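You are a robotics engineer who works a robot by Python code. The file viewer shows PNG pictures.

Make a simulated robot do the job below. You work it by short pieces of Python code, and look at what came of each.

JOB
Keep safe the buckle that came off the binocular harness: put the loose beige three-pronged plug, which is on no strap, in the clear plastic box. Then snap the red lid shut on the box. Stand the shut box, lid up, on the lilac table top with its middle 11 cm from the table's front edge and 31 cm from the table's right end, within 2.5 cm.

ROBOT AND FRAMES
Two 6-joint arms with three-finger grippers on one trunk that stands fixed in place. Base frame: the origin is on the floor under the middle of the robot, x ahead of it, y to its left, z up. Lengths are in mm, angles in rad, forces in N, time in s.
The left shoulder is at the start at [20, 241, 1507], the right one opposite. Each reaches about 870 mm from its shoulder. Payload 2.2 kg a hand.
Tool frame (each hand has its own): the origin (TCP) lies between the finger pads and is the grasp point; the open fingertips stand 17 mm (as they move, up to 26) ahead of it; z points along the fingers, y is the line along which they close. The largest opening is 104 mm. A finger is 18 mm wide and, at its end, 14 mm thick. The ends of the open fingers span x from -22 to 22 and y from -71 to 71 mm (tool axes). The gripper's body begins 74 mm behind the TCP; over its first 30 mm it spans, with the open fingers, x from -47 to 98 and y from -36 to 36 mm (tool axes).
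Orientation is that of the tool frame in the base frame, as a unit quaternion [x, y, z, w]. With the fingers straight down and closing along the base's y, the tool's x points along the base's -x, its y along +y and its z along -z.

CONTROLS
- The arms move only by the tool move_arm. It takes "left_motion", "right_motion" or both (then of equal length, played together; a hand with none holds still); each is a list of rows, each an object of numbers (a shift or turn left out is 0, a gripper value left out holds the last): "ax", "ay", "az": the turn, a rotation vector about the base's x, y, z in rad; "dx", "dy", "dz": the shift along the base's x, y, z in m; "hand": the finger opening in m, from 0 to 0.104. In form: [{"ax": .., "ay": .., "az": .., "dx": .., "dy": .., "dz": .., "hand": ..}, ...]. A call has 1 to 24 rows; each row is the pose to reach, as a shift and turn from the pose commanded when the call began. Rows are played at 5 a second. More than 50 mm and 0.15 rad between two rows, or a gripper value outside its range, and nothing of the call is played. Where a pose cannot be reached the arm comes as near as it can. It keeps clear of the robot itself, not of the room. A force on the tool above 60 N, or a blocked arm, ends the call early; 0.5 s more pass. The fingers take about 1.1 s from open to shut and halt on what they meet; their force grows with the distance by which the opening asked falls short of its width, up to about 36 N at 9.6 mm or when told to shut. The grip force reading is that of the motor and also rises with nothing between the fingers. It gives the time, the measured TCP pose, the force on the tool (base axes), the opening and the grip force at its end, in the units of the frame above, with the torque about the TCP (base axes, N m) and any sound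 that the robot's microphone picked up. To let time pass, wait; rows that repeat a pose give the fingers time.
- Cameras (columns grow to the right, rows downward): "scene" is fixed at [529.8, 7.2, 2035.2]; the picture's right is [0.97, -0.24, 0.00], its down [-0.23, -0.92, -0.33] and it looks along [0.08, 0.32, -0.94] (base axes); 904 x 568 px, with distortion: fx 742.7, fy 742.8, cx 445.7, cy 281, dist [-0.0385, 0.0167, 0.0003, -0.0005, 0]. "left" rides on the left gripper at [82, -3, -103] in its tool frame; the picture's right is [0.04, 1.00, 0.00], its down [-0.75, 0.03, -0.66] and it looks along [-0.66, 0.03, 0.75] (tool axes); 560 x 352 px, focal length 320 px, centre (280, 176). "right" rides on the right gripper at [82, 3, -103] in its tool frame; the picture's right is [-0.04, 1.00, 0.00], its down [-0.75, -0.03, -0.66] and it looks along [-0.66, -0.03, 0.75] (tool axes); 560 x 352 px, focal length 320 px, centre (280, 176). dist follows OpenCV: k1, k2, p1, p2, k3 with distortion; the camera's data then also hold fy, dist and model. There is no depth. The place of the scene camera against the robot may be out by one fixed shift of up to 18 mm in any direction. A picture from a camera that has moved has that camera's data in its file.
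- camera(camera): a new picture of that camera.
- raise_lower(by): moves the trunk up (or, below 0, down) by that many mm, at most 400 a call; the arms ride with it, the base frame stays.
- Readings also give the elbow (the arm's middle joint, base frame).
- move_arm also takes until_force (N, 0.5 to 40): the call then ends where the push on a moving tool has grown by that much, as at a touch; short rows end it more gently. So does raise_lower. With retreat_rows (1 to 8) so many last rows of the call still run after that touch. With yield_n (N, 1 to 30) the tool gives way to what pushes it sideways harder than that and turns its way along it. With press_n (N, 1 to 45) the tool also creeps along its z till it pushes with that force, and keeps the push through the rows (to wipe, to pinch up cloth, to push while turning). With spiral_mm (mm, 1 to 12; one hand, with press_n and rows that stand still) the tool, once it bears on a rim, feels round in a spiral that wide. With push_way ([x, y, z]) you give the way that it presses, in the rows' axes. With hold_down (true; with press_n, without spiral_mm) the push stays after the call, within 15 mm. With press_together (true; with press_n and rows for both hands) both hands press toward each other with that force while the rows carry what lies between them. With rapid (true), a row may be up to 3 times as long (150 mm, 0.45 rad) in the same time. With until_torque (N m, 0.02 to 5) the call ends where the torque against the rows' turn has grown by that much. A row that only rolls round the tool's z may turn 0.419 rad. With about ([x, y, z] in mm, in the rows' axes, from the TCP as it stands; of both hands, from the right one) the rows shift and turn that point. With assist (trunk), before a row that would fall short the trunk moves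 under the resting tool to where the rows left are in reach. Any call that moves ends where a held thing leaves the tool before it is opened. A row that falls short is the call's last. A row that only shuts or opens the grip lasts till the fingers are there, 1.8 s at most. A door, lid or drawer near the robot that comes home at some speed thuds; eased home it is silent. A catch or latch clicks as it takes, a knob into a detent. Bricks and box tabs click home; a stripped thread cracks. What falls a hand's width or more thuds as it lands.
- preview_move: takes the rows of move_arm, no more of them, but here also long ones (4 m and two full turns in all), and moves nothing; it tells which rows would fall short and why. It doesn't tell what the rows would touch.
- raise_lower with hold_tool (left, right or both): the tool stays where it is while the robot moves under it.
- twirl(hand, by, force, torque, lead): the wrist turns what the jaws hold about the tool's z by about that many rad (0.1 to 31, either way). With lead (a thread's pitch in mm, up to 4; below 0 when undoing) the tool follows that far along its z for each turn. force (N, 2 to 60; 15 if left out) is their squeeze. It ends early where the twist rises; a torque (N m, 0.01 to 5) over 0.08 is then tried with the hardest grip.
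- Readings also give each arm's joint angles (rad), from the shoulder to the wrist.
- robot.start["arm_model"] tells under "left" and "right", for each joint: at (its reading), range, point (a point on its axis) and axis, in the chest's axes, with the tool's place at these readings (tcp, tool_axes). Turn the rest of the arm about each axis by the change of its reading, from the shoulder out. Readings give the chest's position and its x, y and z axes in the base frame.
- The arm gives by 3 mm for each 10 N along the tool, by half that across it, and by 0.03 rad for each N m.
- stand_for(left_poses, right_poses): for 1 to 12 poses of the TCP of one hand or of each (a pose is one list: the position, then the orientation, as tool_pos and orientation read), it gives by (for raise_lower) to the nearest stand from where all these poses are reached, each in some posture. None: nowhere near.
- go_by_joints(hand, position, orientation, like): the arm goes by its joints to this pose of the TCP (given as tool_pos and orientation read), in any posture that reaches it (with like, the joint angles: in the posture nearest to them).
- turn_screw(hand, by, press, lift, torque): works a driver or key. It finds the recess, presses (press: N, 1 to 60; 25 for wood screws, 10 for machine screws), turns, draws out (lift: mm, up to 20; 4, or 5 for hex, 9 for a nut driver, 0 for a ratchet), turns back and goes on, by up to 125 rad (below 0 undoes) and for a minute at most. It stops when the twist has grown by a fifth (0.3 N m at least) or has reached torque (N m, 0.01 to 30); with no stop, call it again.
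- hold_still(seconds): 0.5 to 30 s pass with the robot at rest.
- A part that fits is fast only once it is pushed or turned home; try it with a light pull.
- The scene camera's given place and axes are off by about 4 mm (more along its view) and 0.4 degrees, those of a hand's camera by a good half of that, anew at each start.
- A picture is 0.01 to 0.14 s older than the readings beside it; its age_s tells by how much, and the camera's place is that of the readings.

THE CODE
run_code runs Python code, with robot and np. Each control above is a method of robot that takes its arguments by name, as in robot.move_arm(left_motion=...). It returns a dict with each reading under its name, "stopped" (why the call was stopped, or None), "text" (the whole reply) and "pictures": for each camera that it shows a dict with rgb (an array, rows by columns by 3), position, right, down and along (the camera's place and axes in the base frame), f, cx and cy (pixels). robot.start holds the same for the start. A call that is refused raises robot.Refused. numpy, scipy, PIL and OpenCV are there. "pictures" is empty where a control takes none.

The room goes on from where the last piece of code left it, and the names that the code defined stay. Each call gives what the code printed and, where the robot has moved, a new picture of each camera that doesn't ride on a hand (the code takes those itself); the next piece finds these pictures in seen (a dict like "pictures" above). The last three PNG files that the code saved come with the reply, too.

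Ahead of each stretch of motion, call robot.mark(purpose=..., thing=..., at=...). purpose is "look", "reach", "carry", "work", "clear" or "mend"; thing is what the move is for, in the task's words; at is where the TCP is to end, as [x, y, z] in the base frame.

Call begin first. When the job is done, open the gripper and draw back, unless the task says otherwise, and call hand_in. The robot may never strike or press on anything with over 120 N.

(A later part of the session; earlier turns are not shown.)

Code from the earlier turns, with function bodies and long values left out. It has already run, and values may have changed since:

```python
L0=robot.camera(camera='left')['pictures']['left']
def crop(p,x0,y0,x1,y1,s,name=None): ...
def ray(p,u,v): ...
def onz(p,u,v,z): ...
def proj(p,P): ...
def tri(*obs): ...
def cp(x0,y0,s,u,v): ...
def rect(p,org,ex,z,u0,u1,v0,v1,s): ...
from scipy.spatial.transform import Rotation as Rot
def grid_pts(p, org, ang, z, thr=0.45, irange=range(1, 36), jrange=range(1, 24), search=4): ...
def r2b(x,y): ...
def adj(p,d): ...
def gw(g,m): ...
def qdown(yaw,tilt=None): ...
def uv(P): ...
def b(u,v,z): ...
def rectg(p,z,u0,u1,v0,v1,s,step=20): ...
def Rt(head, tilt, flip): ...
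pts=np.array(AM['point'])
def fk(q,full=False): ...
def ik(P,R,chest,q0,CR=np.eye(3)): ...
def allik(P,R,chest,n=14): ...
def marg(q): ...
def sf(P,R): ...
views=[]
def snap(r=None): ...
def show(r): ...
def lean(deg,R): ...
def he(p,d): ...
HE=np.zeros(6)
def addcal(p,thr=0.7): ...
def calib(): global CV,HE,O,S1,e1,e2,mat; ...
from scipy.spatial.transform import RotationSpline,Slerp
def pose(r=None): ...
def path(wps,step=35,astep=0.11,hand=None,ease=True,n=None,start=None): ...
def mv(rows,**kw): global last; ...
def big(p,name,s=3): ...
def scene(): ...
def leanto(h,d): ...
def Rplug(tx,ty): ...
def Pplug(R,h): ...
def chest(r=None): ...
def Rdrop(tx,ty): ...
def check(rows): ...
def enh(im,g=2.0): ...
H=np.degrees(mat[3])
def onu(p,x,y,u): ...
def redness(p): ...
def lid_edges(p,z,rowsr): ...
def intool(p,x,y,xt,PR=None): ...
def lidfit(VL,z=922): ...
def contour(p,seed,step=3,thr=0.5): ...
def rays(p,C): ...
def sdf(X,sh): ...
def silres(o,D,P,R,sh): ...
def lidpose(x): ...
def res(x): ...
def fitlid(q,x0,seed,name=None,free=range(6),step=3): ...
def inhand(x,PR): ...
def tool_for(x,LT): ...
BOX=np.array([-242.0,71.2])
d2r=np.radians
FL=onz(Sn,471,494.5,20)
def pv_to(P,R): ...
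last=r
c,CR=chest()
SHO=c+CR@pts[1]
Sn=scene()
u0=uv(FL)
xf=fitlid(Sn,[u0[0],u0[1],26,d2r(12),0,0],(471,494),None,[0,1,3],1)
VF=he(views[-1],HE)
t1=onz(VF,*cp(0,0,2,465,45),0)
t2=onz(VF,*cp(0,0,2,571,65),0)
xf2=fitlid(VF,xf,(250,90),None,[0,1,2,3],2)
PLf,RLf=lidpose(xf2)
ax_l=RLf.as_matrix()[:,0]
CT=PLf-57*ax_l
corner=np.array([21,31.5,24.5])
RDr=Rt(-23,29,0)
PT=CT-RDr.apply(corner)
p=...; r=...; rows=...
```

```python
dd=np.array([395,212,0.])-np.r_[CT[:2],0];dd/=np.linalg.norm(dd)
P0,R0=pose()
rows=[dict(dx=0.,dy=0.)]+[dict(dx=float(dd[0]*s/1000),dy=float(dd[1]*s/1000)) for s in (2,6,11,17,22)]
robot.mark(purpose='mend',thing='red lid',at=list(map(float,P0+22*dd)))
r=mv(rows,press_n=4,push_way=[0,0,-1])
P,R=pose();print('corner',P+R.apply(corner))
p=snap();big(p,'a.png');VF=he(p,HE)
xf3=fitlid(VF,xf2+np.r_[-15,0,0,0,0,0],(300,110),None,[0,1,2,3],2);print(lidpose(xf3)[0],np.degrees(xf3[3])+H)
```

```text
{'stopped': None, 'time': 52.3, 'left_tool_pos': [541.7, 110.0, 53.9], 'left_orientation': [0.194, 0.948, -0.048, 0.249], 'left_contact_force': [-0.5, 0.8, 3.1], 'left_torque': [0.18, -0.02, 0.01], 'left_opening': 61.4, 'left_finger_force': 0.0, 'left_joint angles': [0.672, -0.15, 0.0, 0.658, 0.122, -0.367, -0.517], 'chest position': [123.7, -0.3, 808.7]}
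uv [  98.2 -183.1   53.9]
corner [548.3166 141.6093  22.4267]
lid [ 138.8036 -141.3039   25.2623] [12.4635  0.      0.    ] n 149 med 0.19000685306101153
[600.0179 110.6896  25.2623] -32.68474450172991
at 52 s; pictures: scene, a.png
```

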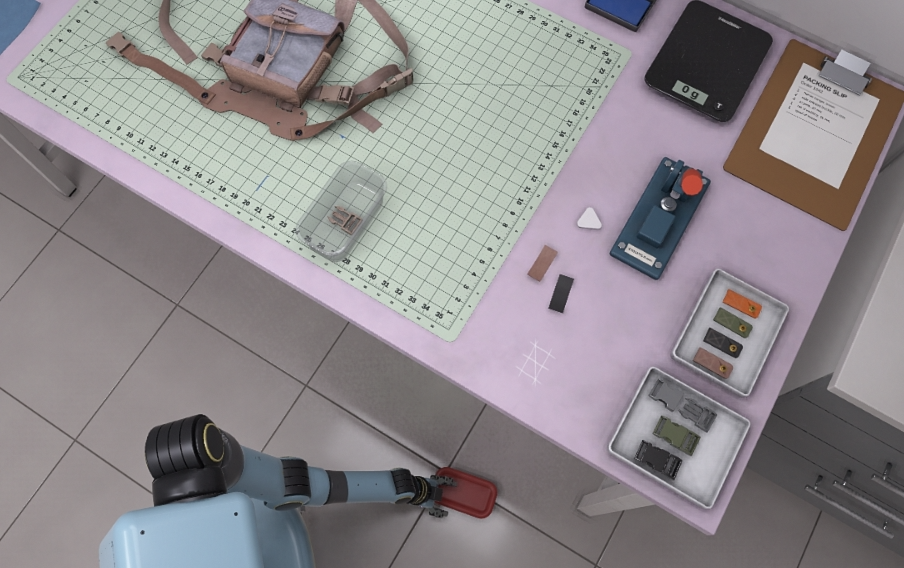

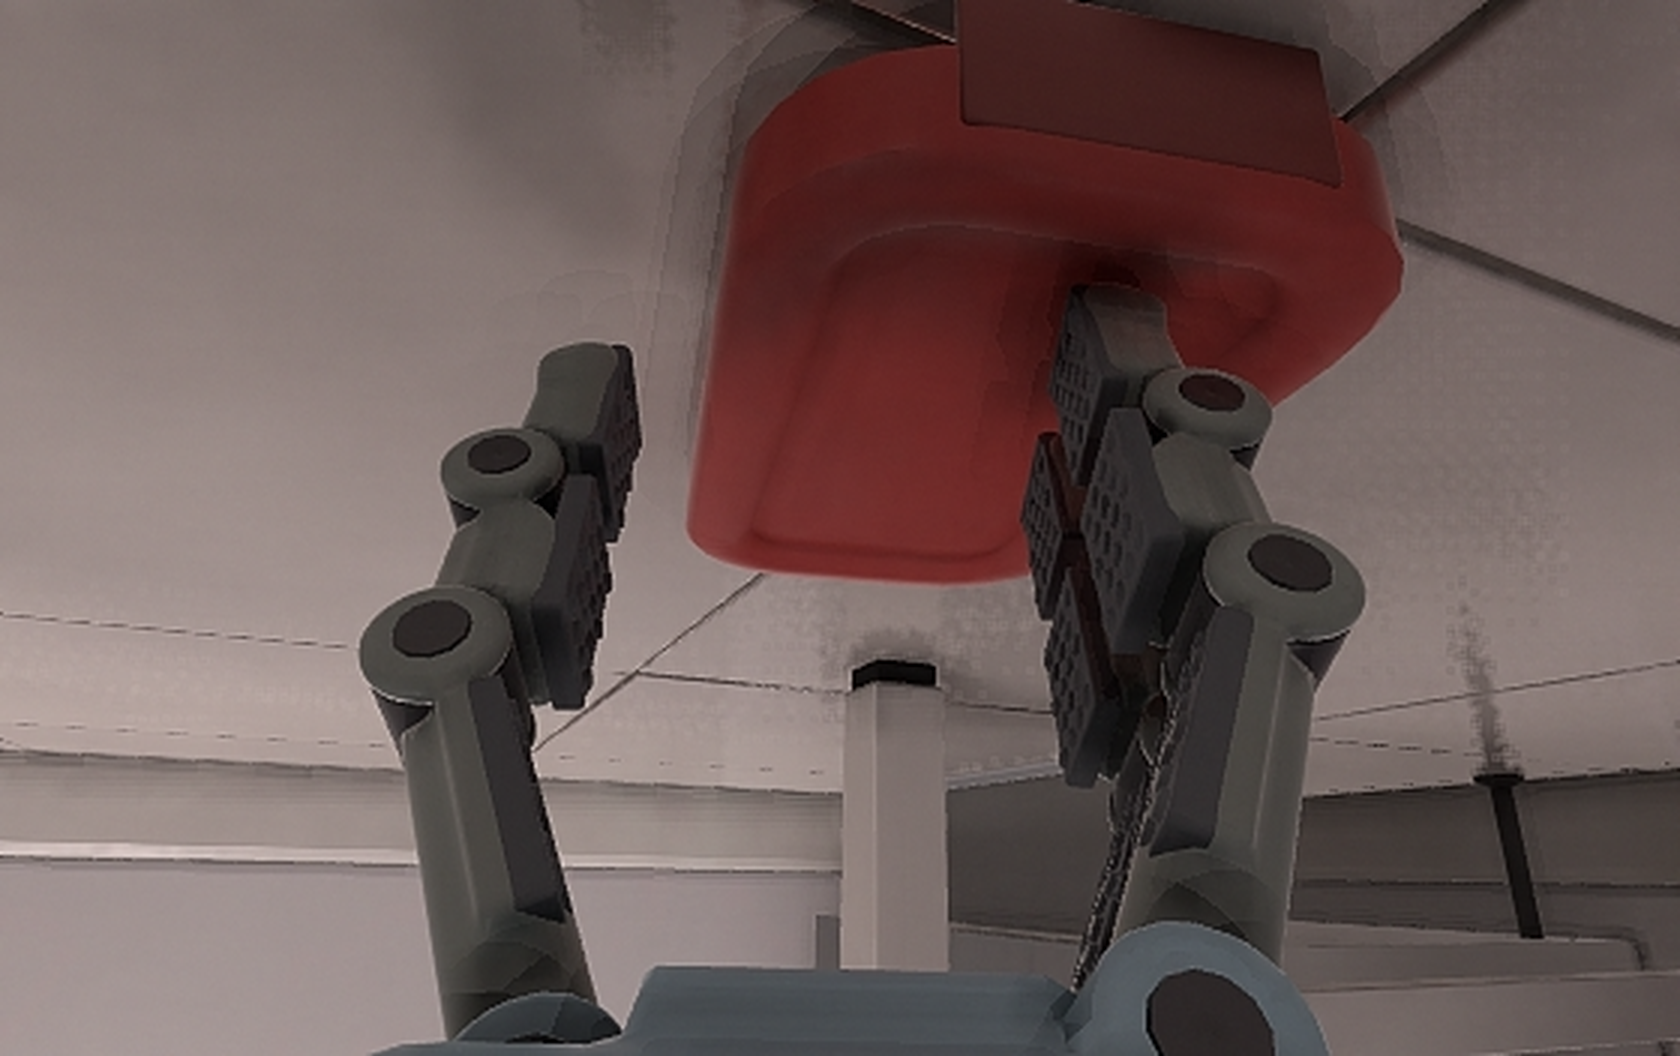

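```python
P0,R0=pose();C0=P0+R0.apply(corner)
C1=np.array([392,214,C0[2]]);R1=Rt(-23,21,0)
mid=Slerp([0,1],Rot.concatenate([R0,R1]))
wps=[(C0+(C1-C0)*s-mid(s).apply(corner),mid(s)) for s in (0.25,0.5,0.75,1.0)]
rows=path(wps,n=16)
if check(rows):
    robot.mark(purpose='mend',thing='red lid',at=list(map(float,wps[-1][0])))
    r=mv(rows,press_n=4,push_way=[0,0,-1])
    P,R=pose();print('corner',P+R.apply(corner))
    p=snap();big(p,'a.png');VF=he(p,HE)
    g=uv(P+R.apply(corner)+57*np.array([np.cos(d2r(-28)),np.sin(d2r(-28)),0]))
    xf3=fitlid(VF,[g[0],g[1],25.5,d2r(17),0,0],(300,110),None,[0,1,2,3],2);print(lidpose(xf3)[0],np.degrees(xf3[3])+H)
```

```text
0.66/-0.37 0.69/-0.38 0.74/-0.41 0.80/-0.44 0.86/-0.46 0.91/-0.49 0.96/-0.51 1.01/-0.53 1.05/-0.55 1.08/-0.57 1.12/-0.58 1.15/-0.59 1.18/-0.60 1.19/-0.61 1.20/-0.61 1.21/-0.61
16 every row is in reach
{'stopped': None, 'time': 55.8, 'left_tool_pos': [390.9, 181.0, 54.1], 'left_orientation': [0.196, 0.963, -0.036, 0.181], 'left_contact_force': [1.0, -0.4, 3.1], 'left_torque': [0.12, -0.05, -0.02], 'left_opening': 61.4, 'left_finger_force': 0.5, 'left_joint angles': [0.227, -0.063, 0.0, 1.211, 0.159, -0.614, -0.543], 'chest position': [123.7, -0.3, 808.7]}
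uv [ -58.5 -240.    54.1]
corner [393.3899 214.2151  23.7017]
lid [ -21.7203 -200.9746   24.8448] [12.8268  0.      0.    ] n 196 med 0.200433948939625
[444.5019 182.4063  24.8448] -32.32147419483198
at 56 s; pictures: scene, a.png
```

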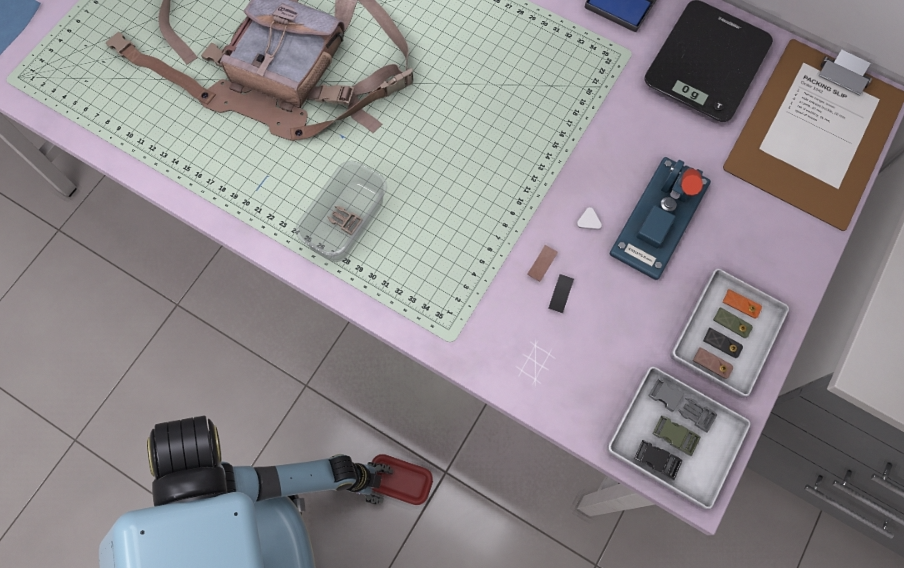

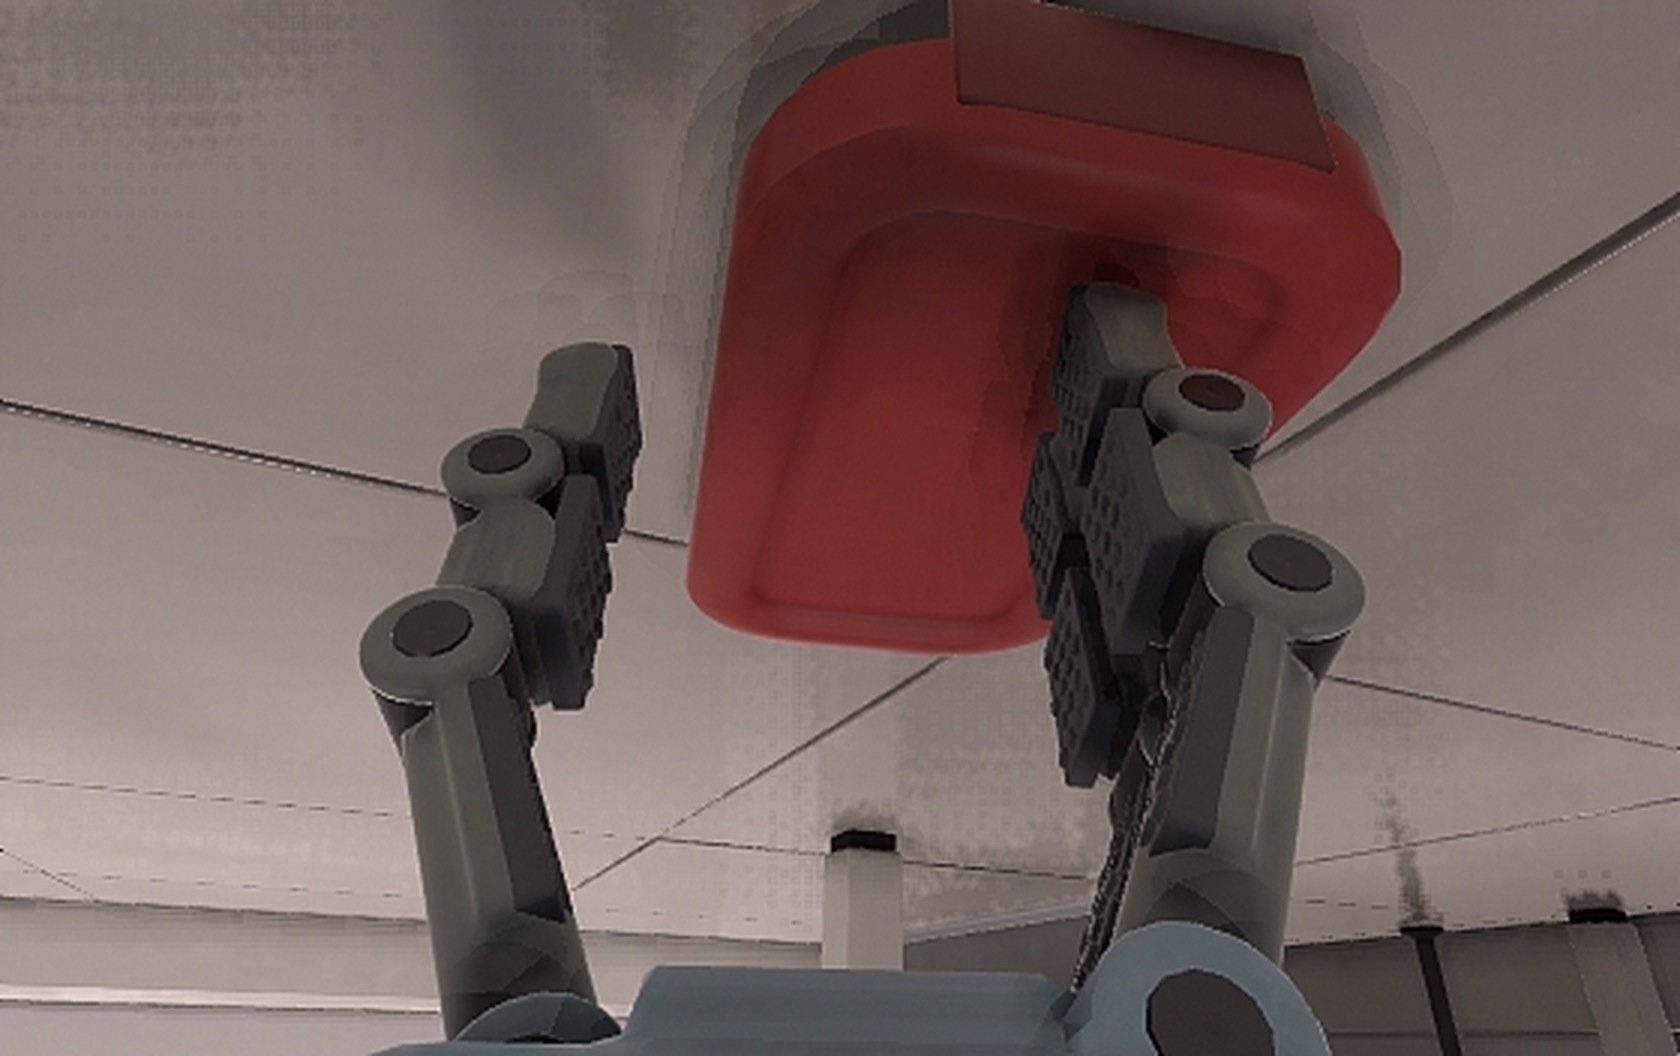

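```python
PLf,RLf=lidpose(xf3);hl=np.degrees(xf3[3])+H
RG2=Rt(hl,0,0);GL2=np.array([PLf[0],PLf[1],26.0])
P0,R0=pose();mid=Slerp([0,1],Rot.concatenate([R0,RG2]))
wps=[(P0+[3,0,14],mid(0.08)),(0.35*P0+0.65*GL2+[0,0,32],mid(0.65)),(GL2+[0,0,27],RG2)]
rows=path(wps,n=8,hand=[(0,61),(0.13,64),(0.75,104),(1,104)])
if check(rows):
    robot.mark(purpose='mend',thing='red lid',at=list(map(float,GL2)))
    mv(rows)
    p=snap();big(p,'a.png');VF=he(p,HE)
    xf4=fitlid(VF,xf3,(280,90),'b.png',[0,1,2,3],2);print(lidpose(xf4)[0],np.degrees(xf4[3])+H)
```

```text
1.25/-0.65 1.28/-0.73 1.26/-0.80 1.22/-0.88 1.16/-0.95 1.07/-0.99 0.97/-1.00 0.93/-1.00
8 every row is in reach
{'stopped': None, 'time': 57.9, 'left_tool_pos': [441.2, 183.3, 52.2], 'left_orientation': [0.274, 0.962, -0.003, -0.006], 'left_contact_force': [0.8, -1.4, 0.3], 'left_torque': [-0.01, 0.0, 0.01], 'left_opening': 103.6, 'left_finger_force': 0.0, 'left_joint angles': [0.567, -0.103, 0.0, 0.913, -0.119, -1.007, -0.482], 'chest position': [123.9, -0.2, 808.6]}
uv [ -24.7 -202.7   52.2]
lid [ -24.2372 -201.2963   25.5168] [12.785  0.     0.   ] n 293 med 0.09096937106080112
[442.4988 183.9638  25.5168] -32.36329702968381
at 58 s; pictures: scene, a.png, b.png
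```

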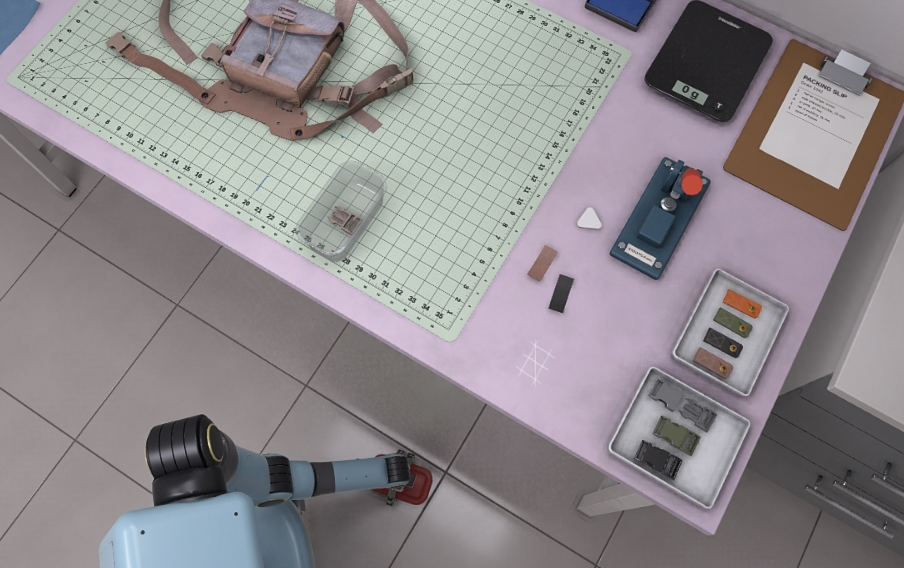

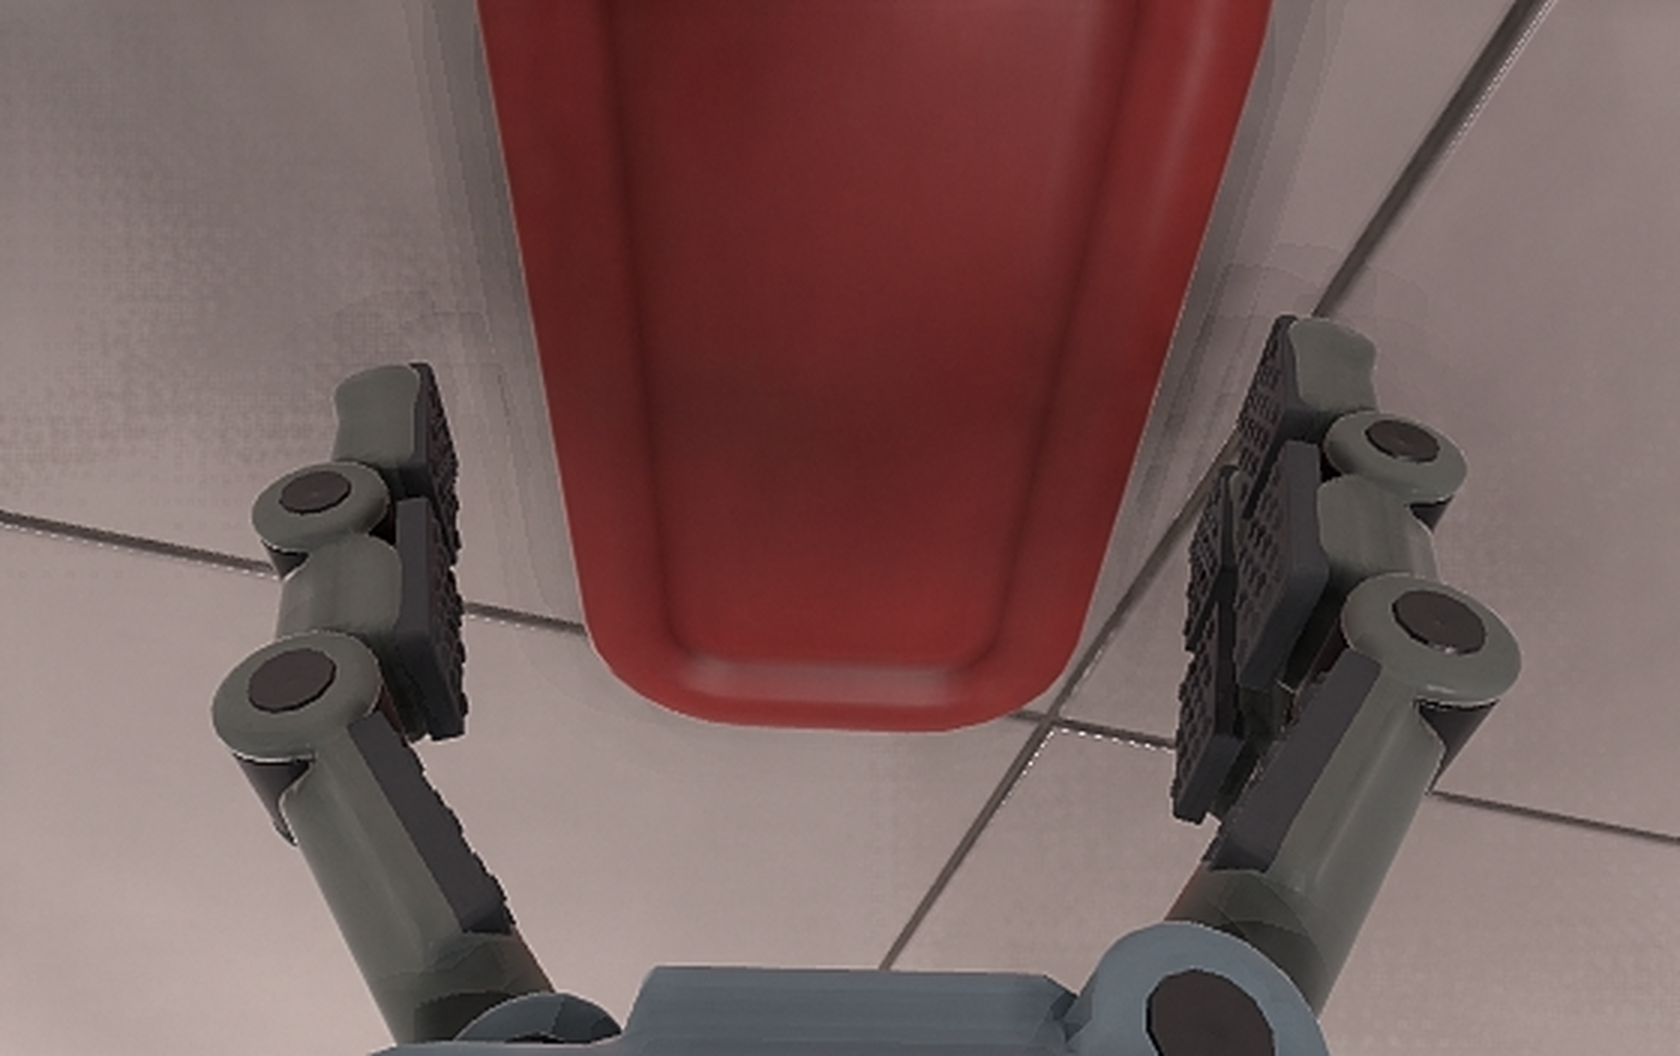

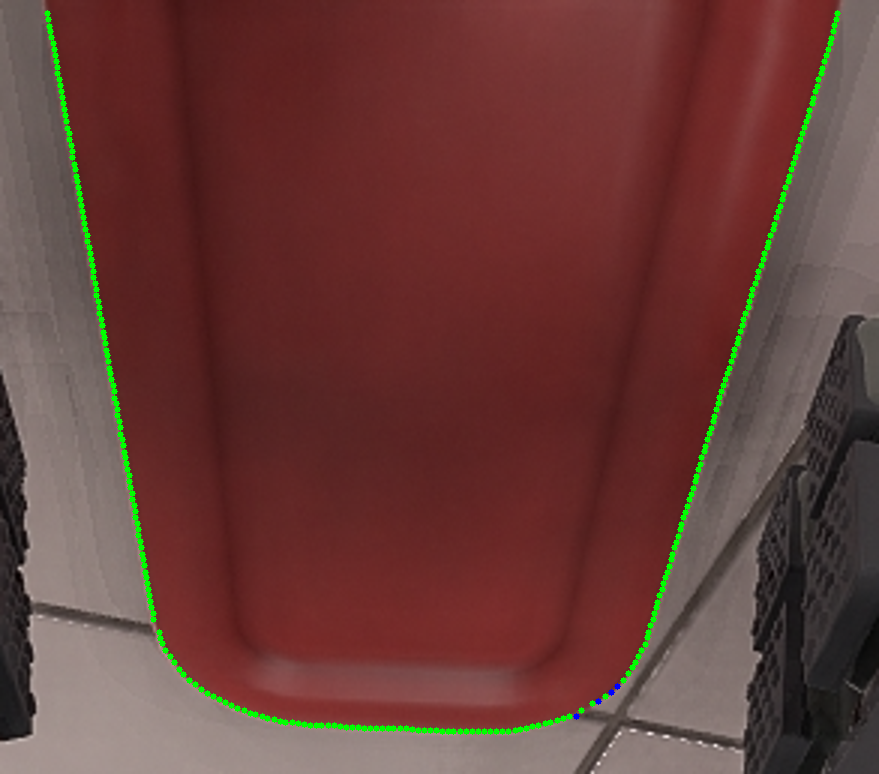

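```python
PLf,RLf=lidpose(xf4);hl=np.degrees(xf4[3])+H
RG2=Rt(hl,0,0);GL2=np.array([PLf[0],PLf[1],25.0])
rows=path([(GL2,RG2)],n=7)
if check(rows):
    robot.mark(purpose='mend',thing='red lid',at=list(map(float,GL2)))
    r=mv(rows,until_force=3)
    if r['stopped'] is None:
        p=snap();VF=he(p,HE);xa=fitlid(VF,xf4,(280,90),None,[0,1,2,3],2);print('in hand',inhand(xa,pose())[0])
        mv([dict(hand=h) for h in (0.099,0.095,0.090,0.090,0.090)])
        p=snap();big(p,'a.png');VF=he(p,HE);xa=fitlid(VF,xf4,(280,90),None,[0,1,2,3],2);print('in hand',inhand(xa,pose())[0])
```

```text
0.92/-1.00 0.89/-0.98 0.85/-0.96 0.80/-0.93 0.76/-0.90 0.72/-0.87 0.70/-0.86
7 every row is in reach
{'stopped': None, 'time': 59.6, 'left_tool_pos': [443.5, 182.7, 24.7], 'left_orientation': [0.28, 0.96, 0.001, 0.001], 'left_contact_force': [0.8, -0.5, -1.1], 'left_torque': [0.06, -0.03, 0.03], 'left_opening': 103.6, 'left_finger_force': 0.0, 'left_joint angles': [0.654, -0.096, 0.0, 0.686, -0.129, -0.85, -0.468], 'chest position': [123.9, -0.2, 808.6]}
uv [ -22.6 -201.5   24.7]
lid [ -24.018  -201.2739   25.5059] [12.8593  0.      0.    ] n 268 med 0.15021858625850176
in hand [ 1.3038  0.5033 -0.8064]
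{'stopped': None, 'time': 61.1, 'left_tool_pos': [443.6, 182.9, 25.1], 'left_orientation': [0.28, 0.96, 0.001, 0.001], 'left_contact_force': [-1.7, 0.6, 1.6], 'left_torque': [0.01, -0.05, 0.01], 'left_opening': 97.1, 'left_finger_force': 19.2, 'left_joint angles': [0.654, -0.096, 0.0, 0.686, -0.126, -0.853, -0.469], 'chest position': [123.8, -0.2, 808.7]}
uv [ -22.7 -201.3   25.1]
lid [ -24.0206 -200.5085   25.5814] [12.6664  0.      0.    ] n 246 med 0.14136694655391788
in hand [ 1.1162  1.0275 -0.4803]
at 61 s; pictures: scene, a.png
```

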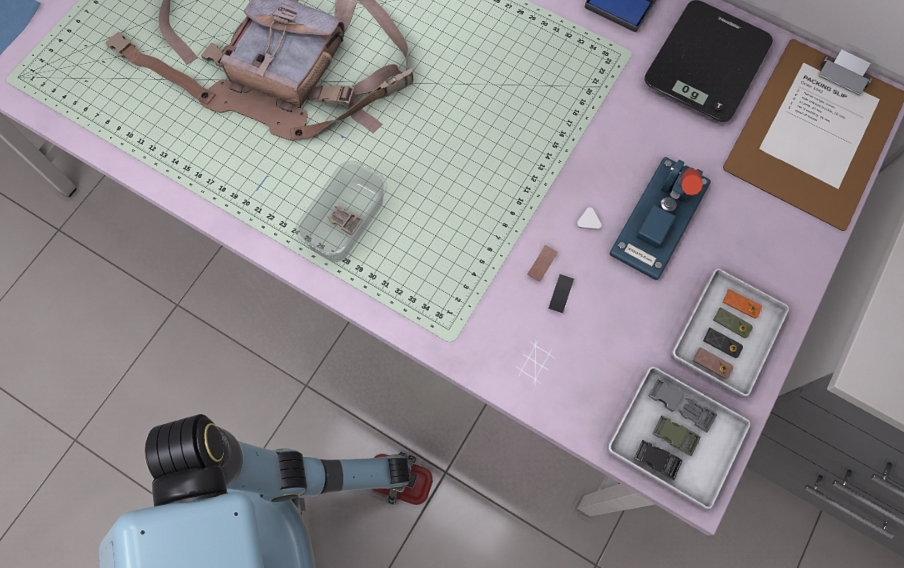

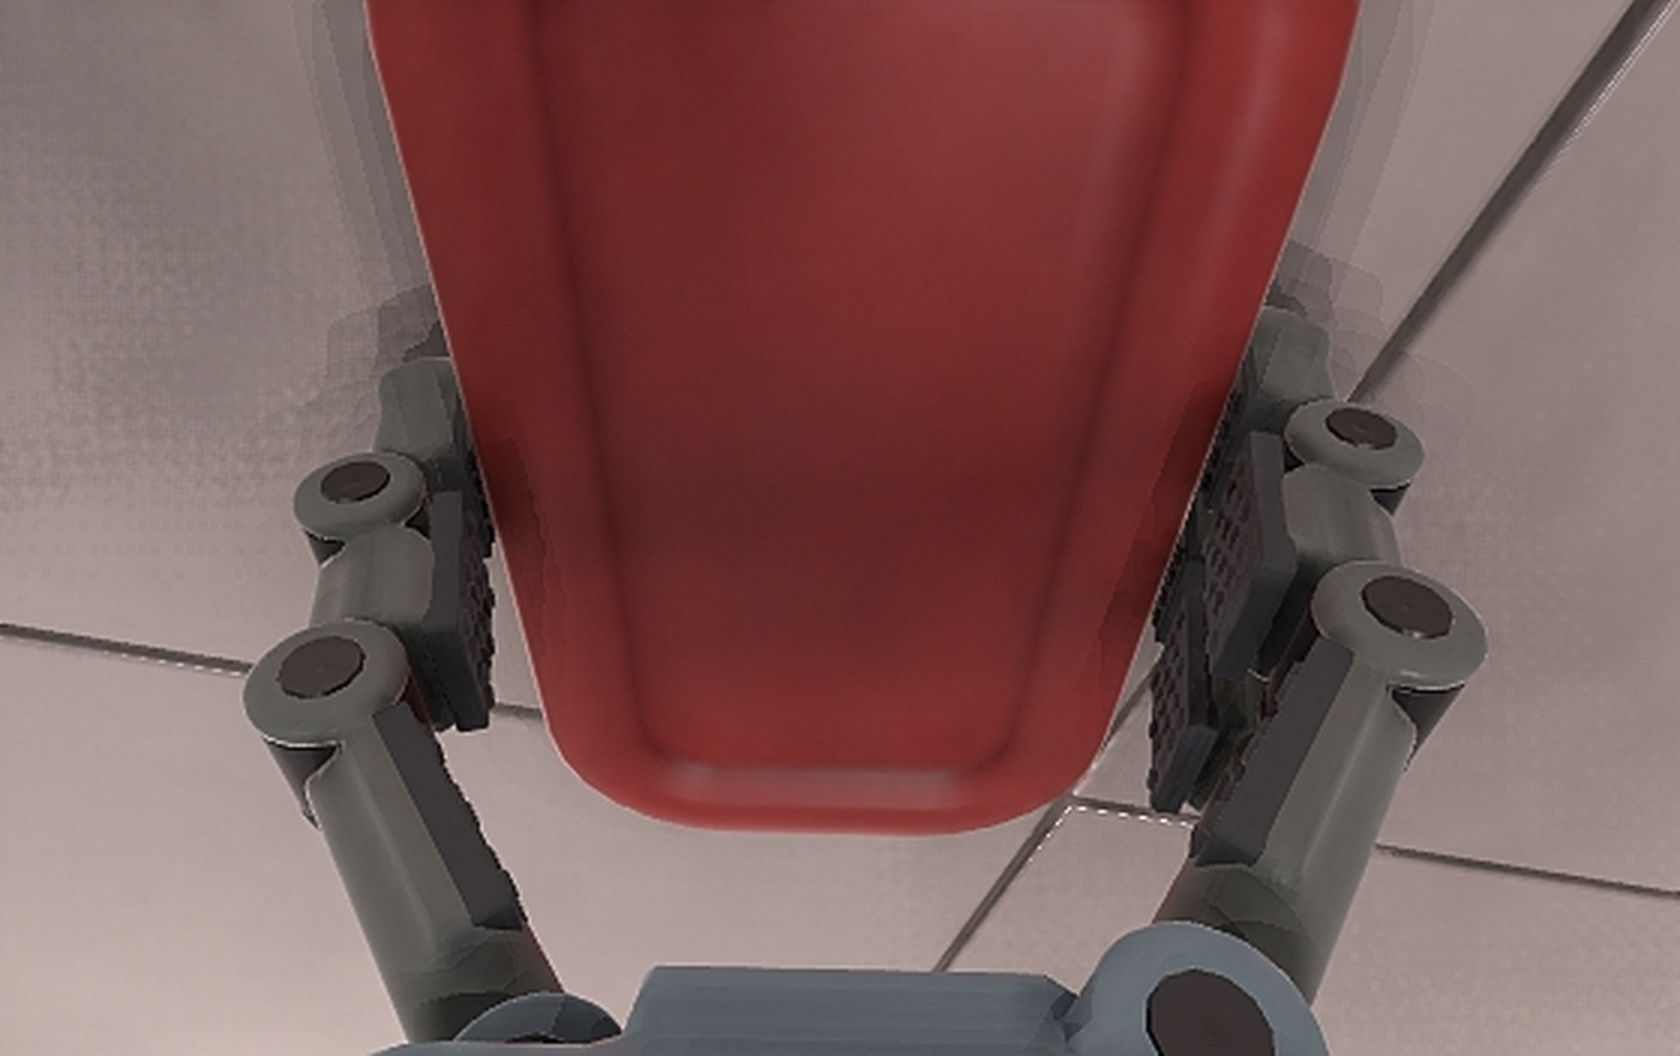

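```python
robot.mark(purpose='mend',thing='red lid',at=list(map(float,pose()[0]+[0,0,6])))
mv([dict(dz=z/1000) for z in (1.5,4,6)])
def lid_now(x0,free=(0,1,2,3),name=None):
    p=snap();VF=he(p,HE);x=fitlid(VF,x0,(280,90),name,list(free),2);T=inhand(x,pose());print('in hand',T[0],np.degrees((T[1]*Rot.from_quat([0,1,0,0])).as_rotvec()));return x,T,p
xa,T,p=lid_now(xa+np.r_[0,0,5,0,0,0]);big(p,'a.png')
```

```text
{'stopped': None, 'time': 62.2, 'left_tool_pos': [444.3, 182.4, 29.6], 'left_orientation': [0.28, 0.96, 0.001, 0.001], 'left_contact_force': [-0.1, 0.2, 0.0], 'left_torque': [0.01, -0.02, -0.04], 'left_opening': 97.1, 'left_finger_force': 19.1, 'left_joint angles': [0.628, -0.099, 0.0, 0.747, -0.127, -0.887, -0.473], 'chest position': [123.9, -0.2, 808.6]}
uv [ -21.9 -201.1   29.6]
lid [ -24.4039 -203.3714   30.4525] [12.5269  0.      0.    ] n 249 med 0.11763306973284292
in hand [ 2.9747 -1.6361 -0.8607] [0.1422 0.0778 0.101 ]
at 62 s; pictures: scene, a.png
```

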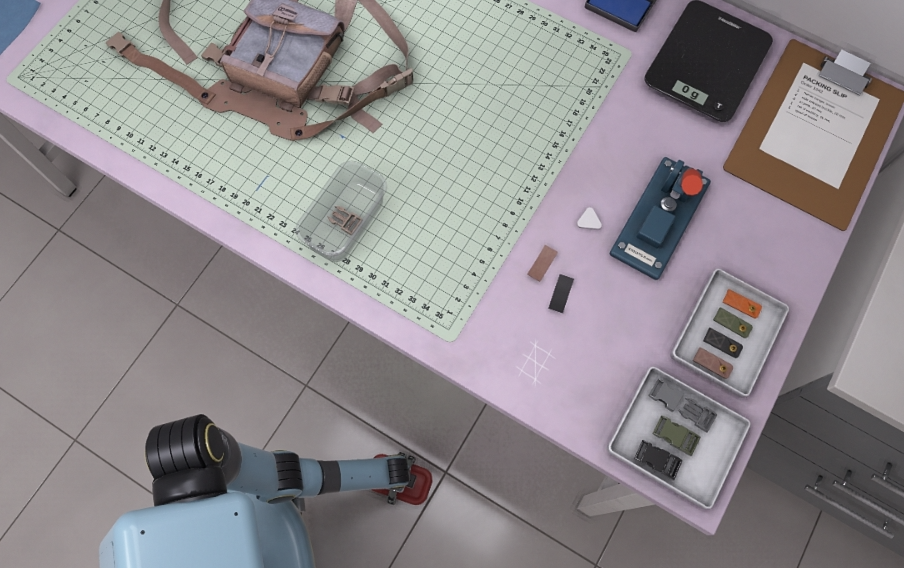

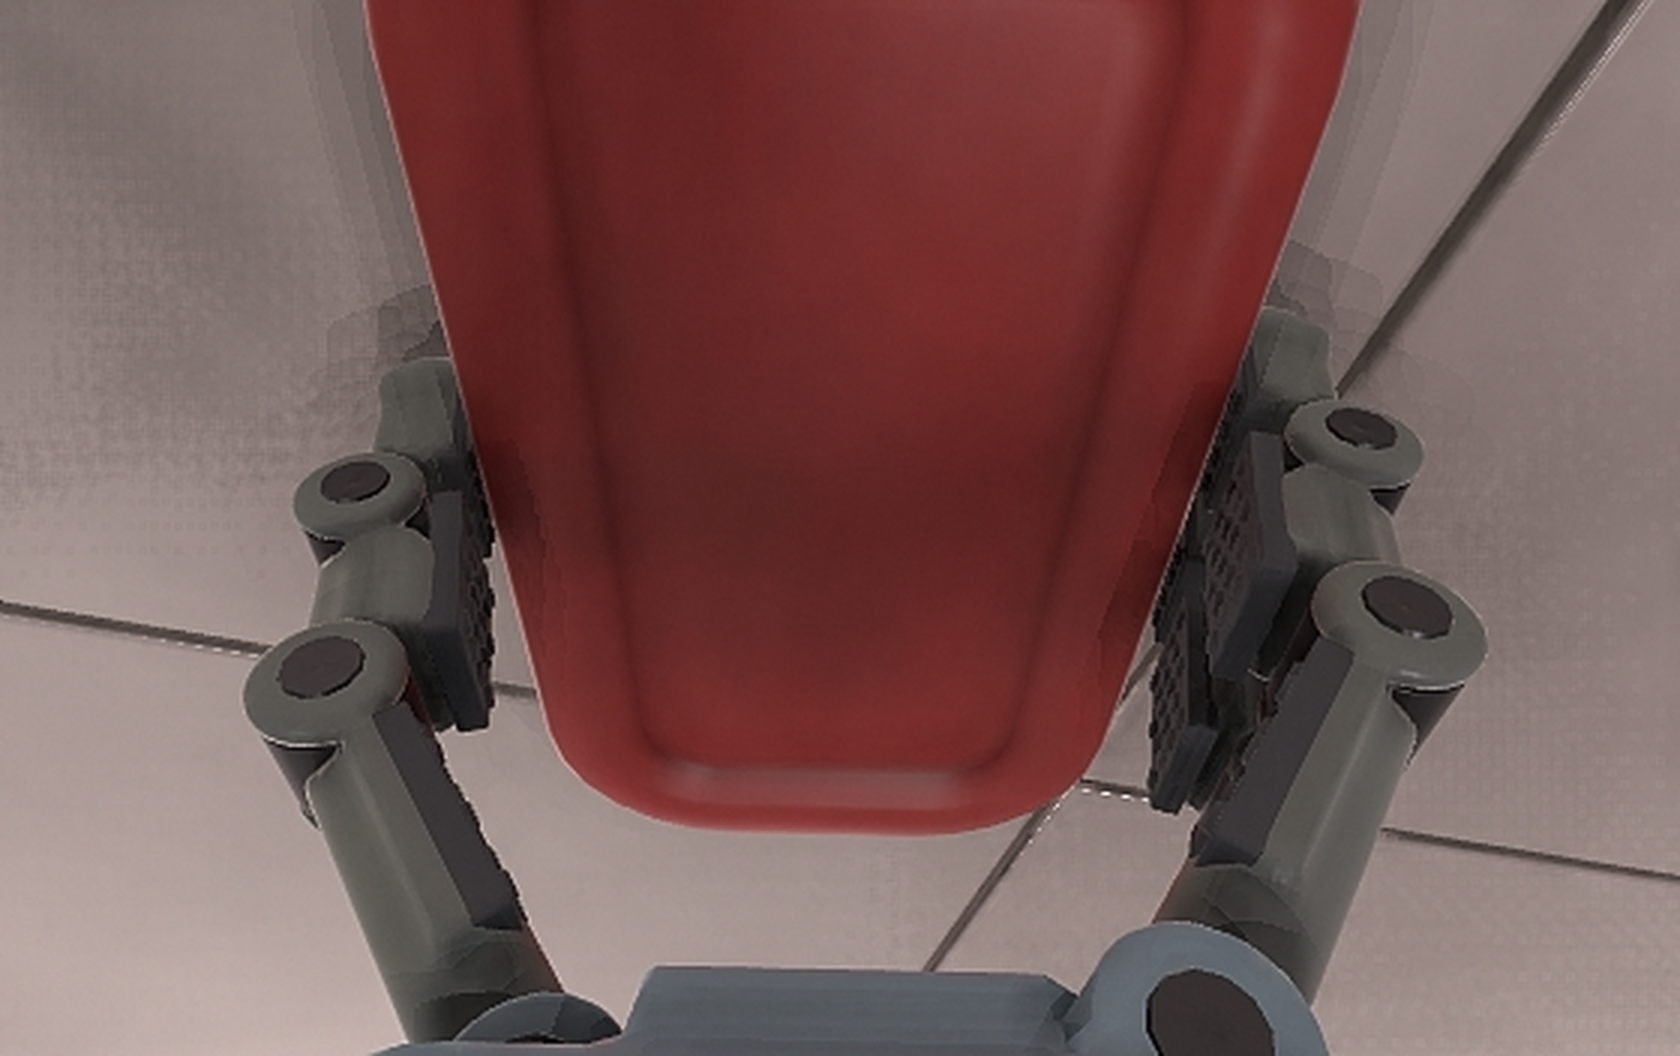

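```python
def camtool(p,r):
    P,R=pose(r);M=np.array([p['right'],p['down'],p['along']]).T
    return R.inv().apply(p['position']-P),np.degrees(Rot.from_matrix(R.inv().as_matrix()@M).as_rotvec())
print(camtool(L0,robot.start));print(camtool(views[-1],last))
ref=views[-1]
def camframe(p):
    q=he(p,HE);return q['position'],Rot.from_matrix(np.array([q['right'],q['down'],q['along']]).T)
print(inhand(xa,camframe(ref))[0])
r=robot.hold_still(seconds=2);last=r;show(r)
xa,T,p=lid_now(xa);print(camtool(p,last),inhand(xa,camframe(p))[0])
def sil(p):
    m=redness(p);return [float(np.clip((m[200:300,x]-25)/40,0,1).sum()) for x in (250,280,310)],[float(np.clip((m[y,90:280]-20)/25,0,1).sum()) for y in (30,60)],[float(np.clip((m[y,280:470]-20)/25,0,1).sum()) for y in (30,60)]
for v in views[-3:]: print(sil(v))
```

```text
(array([  82.9   ,   -4.3072, -103.5916]), array([-32.5492, -31.2986,  83.6862]))
(array([  83.3988,   -5.8037, -104.1282]), array([-32.5068, -31.3672,  83.6459]))
[ -0.0899  -4.8721 131.5188]
{'stopped': None, 'time': 64.2, 'left_tool_pos': [444.0, 182.3, 29.4], 'left_orientation': [0.28, 0.96, 0.001, 0.001], 'left_contact_force': [0.5, -0.8, 1.3], 'left_torque': [-0.01, 0.01, 0.02], 'left_opening': 97.1, 'left_finger_force': 19.2, 'left_joint angles': [0.628, -0.099, 0.0, 0.747, -0.127, -0.887, -0.473], 'chest position': [123.9, -0.2, 808.6]}
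lid [ -24.6406 -203.5538   30.3574] [12.531  0.     0.   ] n 244 med 0.10900960655773455
in hand [ 3.0462 -1.5165 -0.9653] [0.1422 0.0778 0.0969]
(array([  83.3681,   -5.6654, -104.2278]), array([-32.4823, -31.3599,  83.6392])) [ -0.0892  -4.9011 131.4498]
([75.14999389648438, 74.55000305175781, 76.19999694824219], [152.60000610351562, 144.8800048828125], [167.0, 156.36000061035156])
([73.375, 71.625, 74.79999542236328], [152.52000427246094, 144.67999267578125], [166.95999145507812, 156.1999969482422])
([71.0, 69.375, 72.8499984741211], [152.32000732421875, 144.55999755859375], [166.95999145507812, 156.1199951171875])
at 64 s; pictures: scene
```

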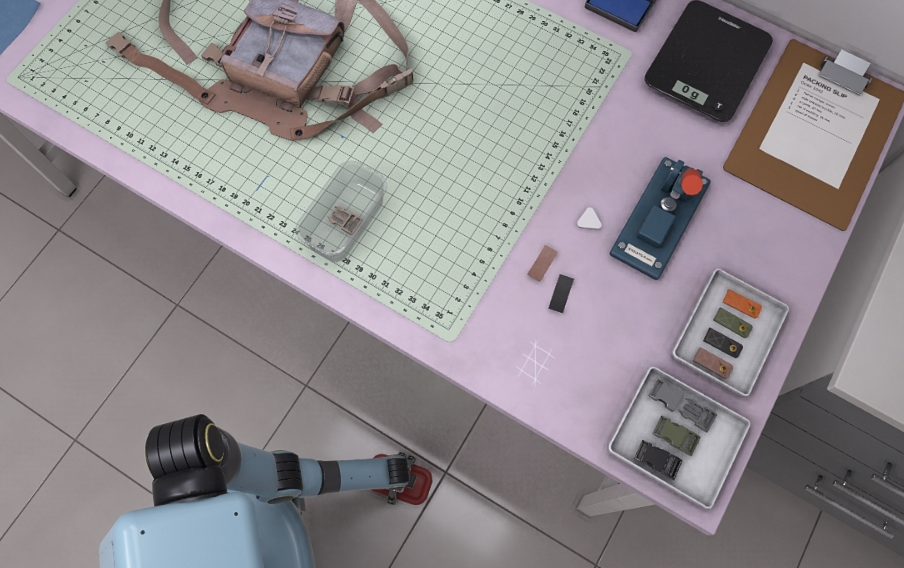

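```python
LC=inhand(xa,camframe(views[-1]))   # lid in the camera's frame
P0,R0=pose()
rows=path([(np.array([436,200,190.]),R0)],step=26)
if check(rows):
    robot.mark(purpose='mend',thing='red lid',at=[436.,200.,714.])
    r=mv(rows)
    if r['stopped'] is None:
        r=robot.raise_lower(by=400);last=r;show(r)
    if r['stopped'] is None:
        r=robot.raise_lower(by=124);last=r;show(r)
    print(r['trunk travel left (down, up)'],r['chest axes'],r['right_tool_pos'])
    p=snap();big(p,'a.png',2)
```

```text
0.79/-0.91 0.92/-0.99 1.08/-1.09 1.22/-1.18 1.34/-1.27 1.45/-1.34 1.55/-1.42 1.61/-1.47 1.63/-1.49
9 every row is in reach
{'stopped': None, 'time': 66.4, 'left_tool_pos': [436.0, 199.9, 188.8], 'left_orientation': [0.28, 0.96, 0.001, 0.001], 'left_contact_force': [0.4, 0.3, -0.3], 'left_torque': [0.02, -0.01, -0.03], 'left_opening': 96.6, 'left_finger_force': 19.3, 'left_joint angles': [0.347, -0.119, 0.0, 1.635, -0.119, -1.489, -0.576], 'chest position': [123.9, -0.2, 808.6]}
uv [ -40.1 -194.7  188.8]
{'stopped': None, 'time': 71.9, 'left_tool_pos': [435.9, 199.9, 590.6], 'left_orientation': [0.28, 0.96, 0.002, 0.002], 'left_contact_force': [-0.5, -0.3, -1.6], 'left_torque': [0.02, -0.03, 0.01], 'left_opening': 96.6, 'left_finger_force': 19.5, 'left_joint angles': [0.236, -0.086, 0.0, 1.248, -0.087, -1.426, -0.539], 'chest position': [15.1, -0.3, 1208.3]}
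{'stopped': None, 'time': 74.0, 'left_tool_pos': [436.2, 200.6, 712.8], 'left_orientation': [0.28, 0.96, 0.002, 0.002], 'left_contact_force': [-0.2, 0.0, -0.5], 'left_torque': [0.02, -0.01, 0.02], 'left_opening': 96.6, 'left_finger_force': 19.2, 'left_joint angles': [0.227, -0.084, 0.0, 1.206, -0.086, -1.415, -0.538], 'chest position': [3.1, -0.3, 1331.5]}
[-525.0, 217.0] [[0.9999, 0.0, -0.0149], [0.0, 1.0, 0.0], [0.0149, 0.0, 0.9999]] [418.5, -240.6, 764.9]
at 74 s; pictures: scene, a.png
```

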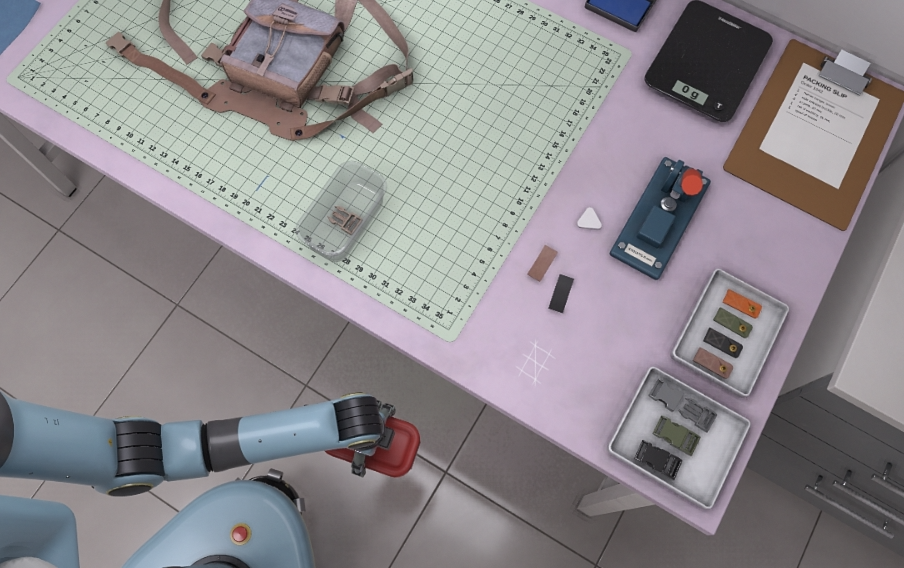

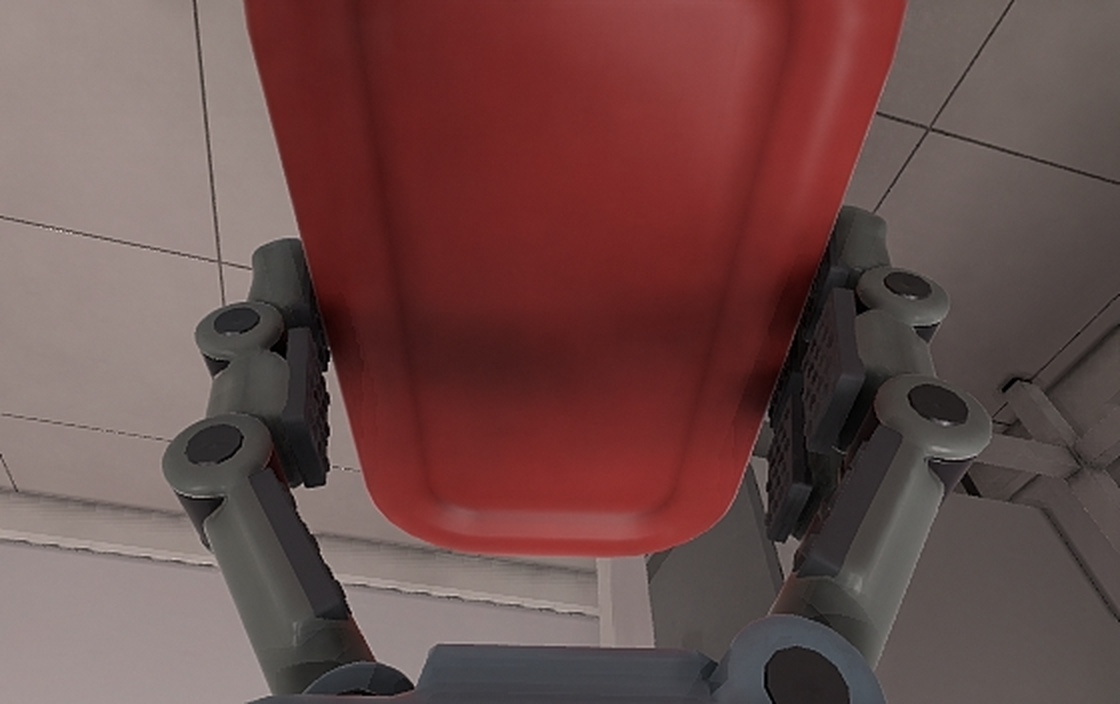

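```python
LT=(np.array([1.6,0.,-0.6]),Rot.from_quat([0,1,0,0]))
wps=[([412,215,835],leanto(5,8)*Rt(-22,0,0)),([398,250,950],leanto(10,20)*Rt(-6,0,0)),([418,350,1003],leanto(15,17)*Rt(20,0,0)),([460,470,1004],leanto(15,7)*Rt(39,0,0)),tool_for([BOX[0],BOX[1],997,d2r(90),0,0],LT)]
rows=path(wps,n=24)
P0,R0=pose();o=[]
lp=np.array([[x,y,z] for x,y in [(85,25),(85,-25),(-85,25),(-85,-25),(76,40),(-76,40),(76,-40),(-76,-40),(55,49),(-55,49),(55,-49),(-55,-49),(22,68),(-22,68),(9,-68)] for z in (0,26)])
for w in rows:
    P=P0+1000*np.array([w['dx'],w['dy'],w['dz']]);R=Rot.from_rotvec([w['ax'],w['ay'],w['az']])*R0
    Q=np.array([uv(x) for x in P+R.apply(lp)])
    dt=np.hypot(np.maximum(-65-Q[:,1],0),np.maximum(Q[:,2]-901,0)).min()
    db=np.linalg.norm(np.c_[np.maximum(np.abs(Q[:,:2]-BOX)-[46,82],0),np.maximum(Q[:,2]-960,0)],axis=1).min()
    o.append((int(dt),int(db)))
print(o)
if check(rows) and min(a for a,_ in o)>25 and min(a for _,a in o)>8:
    robot.mark(purpose='carry',thing='red lid',at=list(map(float,tool_for([BOX[0],BOX[1],963,d2r(90),0,0],LT)[0])))
    mv(rows)
    p=snap();big(p,'a.png')
    Sn=scene();crop(Sn,270,130,410,280,7,'b.png')
```

```text
[(58, 170), (58, 169), (60, 168), (61, 167), (62, 164), (62, 161), (62, 157), (60, 152), (55, 146), (59, 134), (64, 119), (68, 99), (73, 78), (75, 59), (72, 41), (68, 27), (65, 19), (64, 15), (66, 12), (68, 12), (69, 10), (69, 10), (69, 10), (69, 10)]
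1.21/-1.42 1.26/-1.44 1.33/-1.48 1.43/-1.53 1.55/-1.58 1.68/-1.64 1.81/-1.70 1.94/-1.75 2.08/-1.78 2.17/-1.82 2.21/-1.88 2.23/-1.94 2.22/-1.98 2.19/-1.98 2.15/-1.96 2.07/-1.92 1.96/-1.90 1.83/-1.89 1.70/-1.89 1.58/-1.90 1.48/-1.91 1.39/-1.92 1.34/-1.92 1.32/-1.92
24 every row is in reach
{'stopped': None, 'time': 79.0, 'left_tool_pos': [481.6, 532.1, 997.3], 'left_orientation': [-0.381, 0.925, 0.0, -0.001], 'left_contact_force': [0.5, 0.8, -0.1], 'left_torque': [0.0, 0.02, 0.0], 'left_opening': 96.6, 'left_finger_force': 19.4, 'left_joint angles': [0.552, 0.71, 0.0, 1.337, 0.641, -1.925, 0.621], 'chest position': [3.3, -0.1, 1331.6]}
uv [-243.5   72.   997.3]
at 79 s; pictures: scene, a.png, b.png
```

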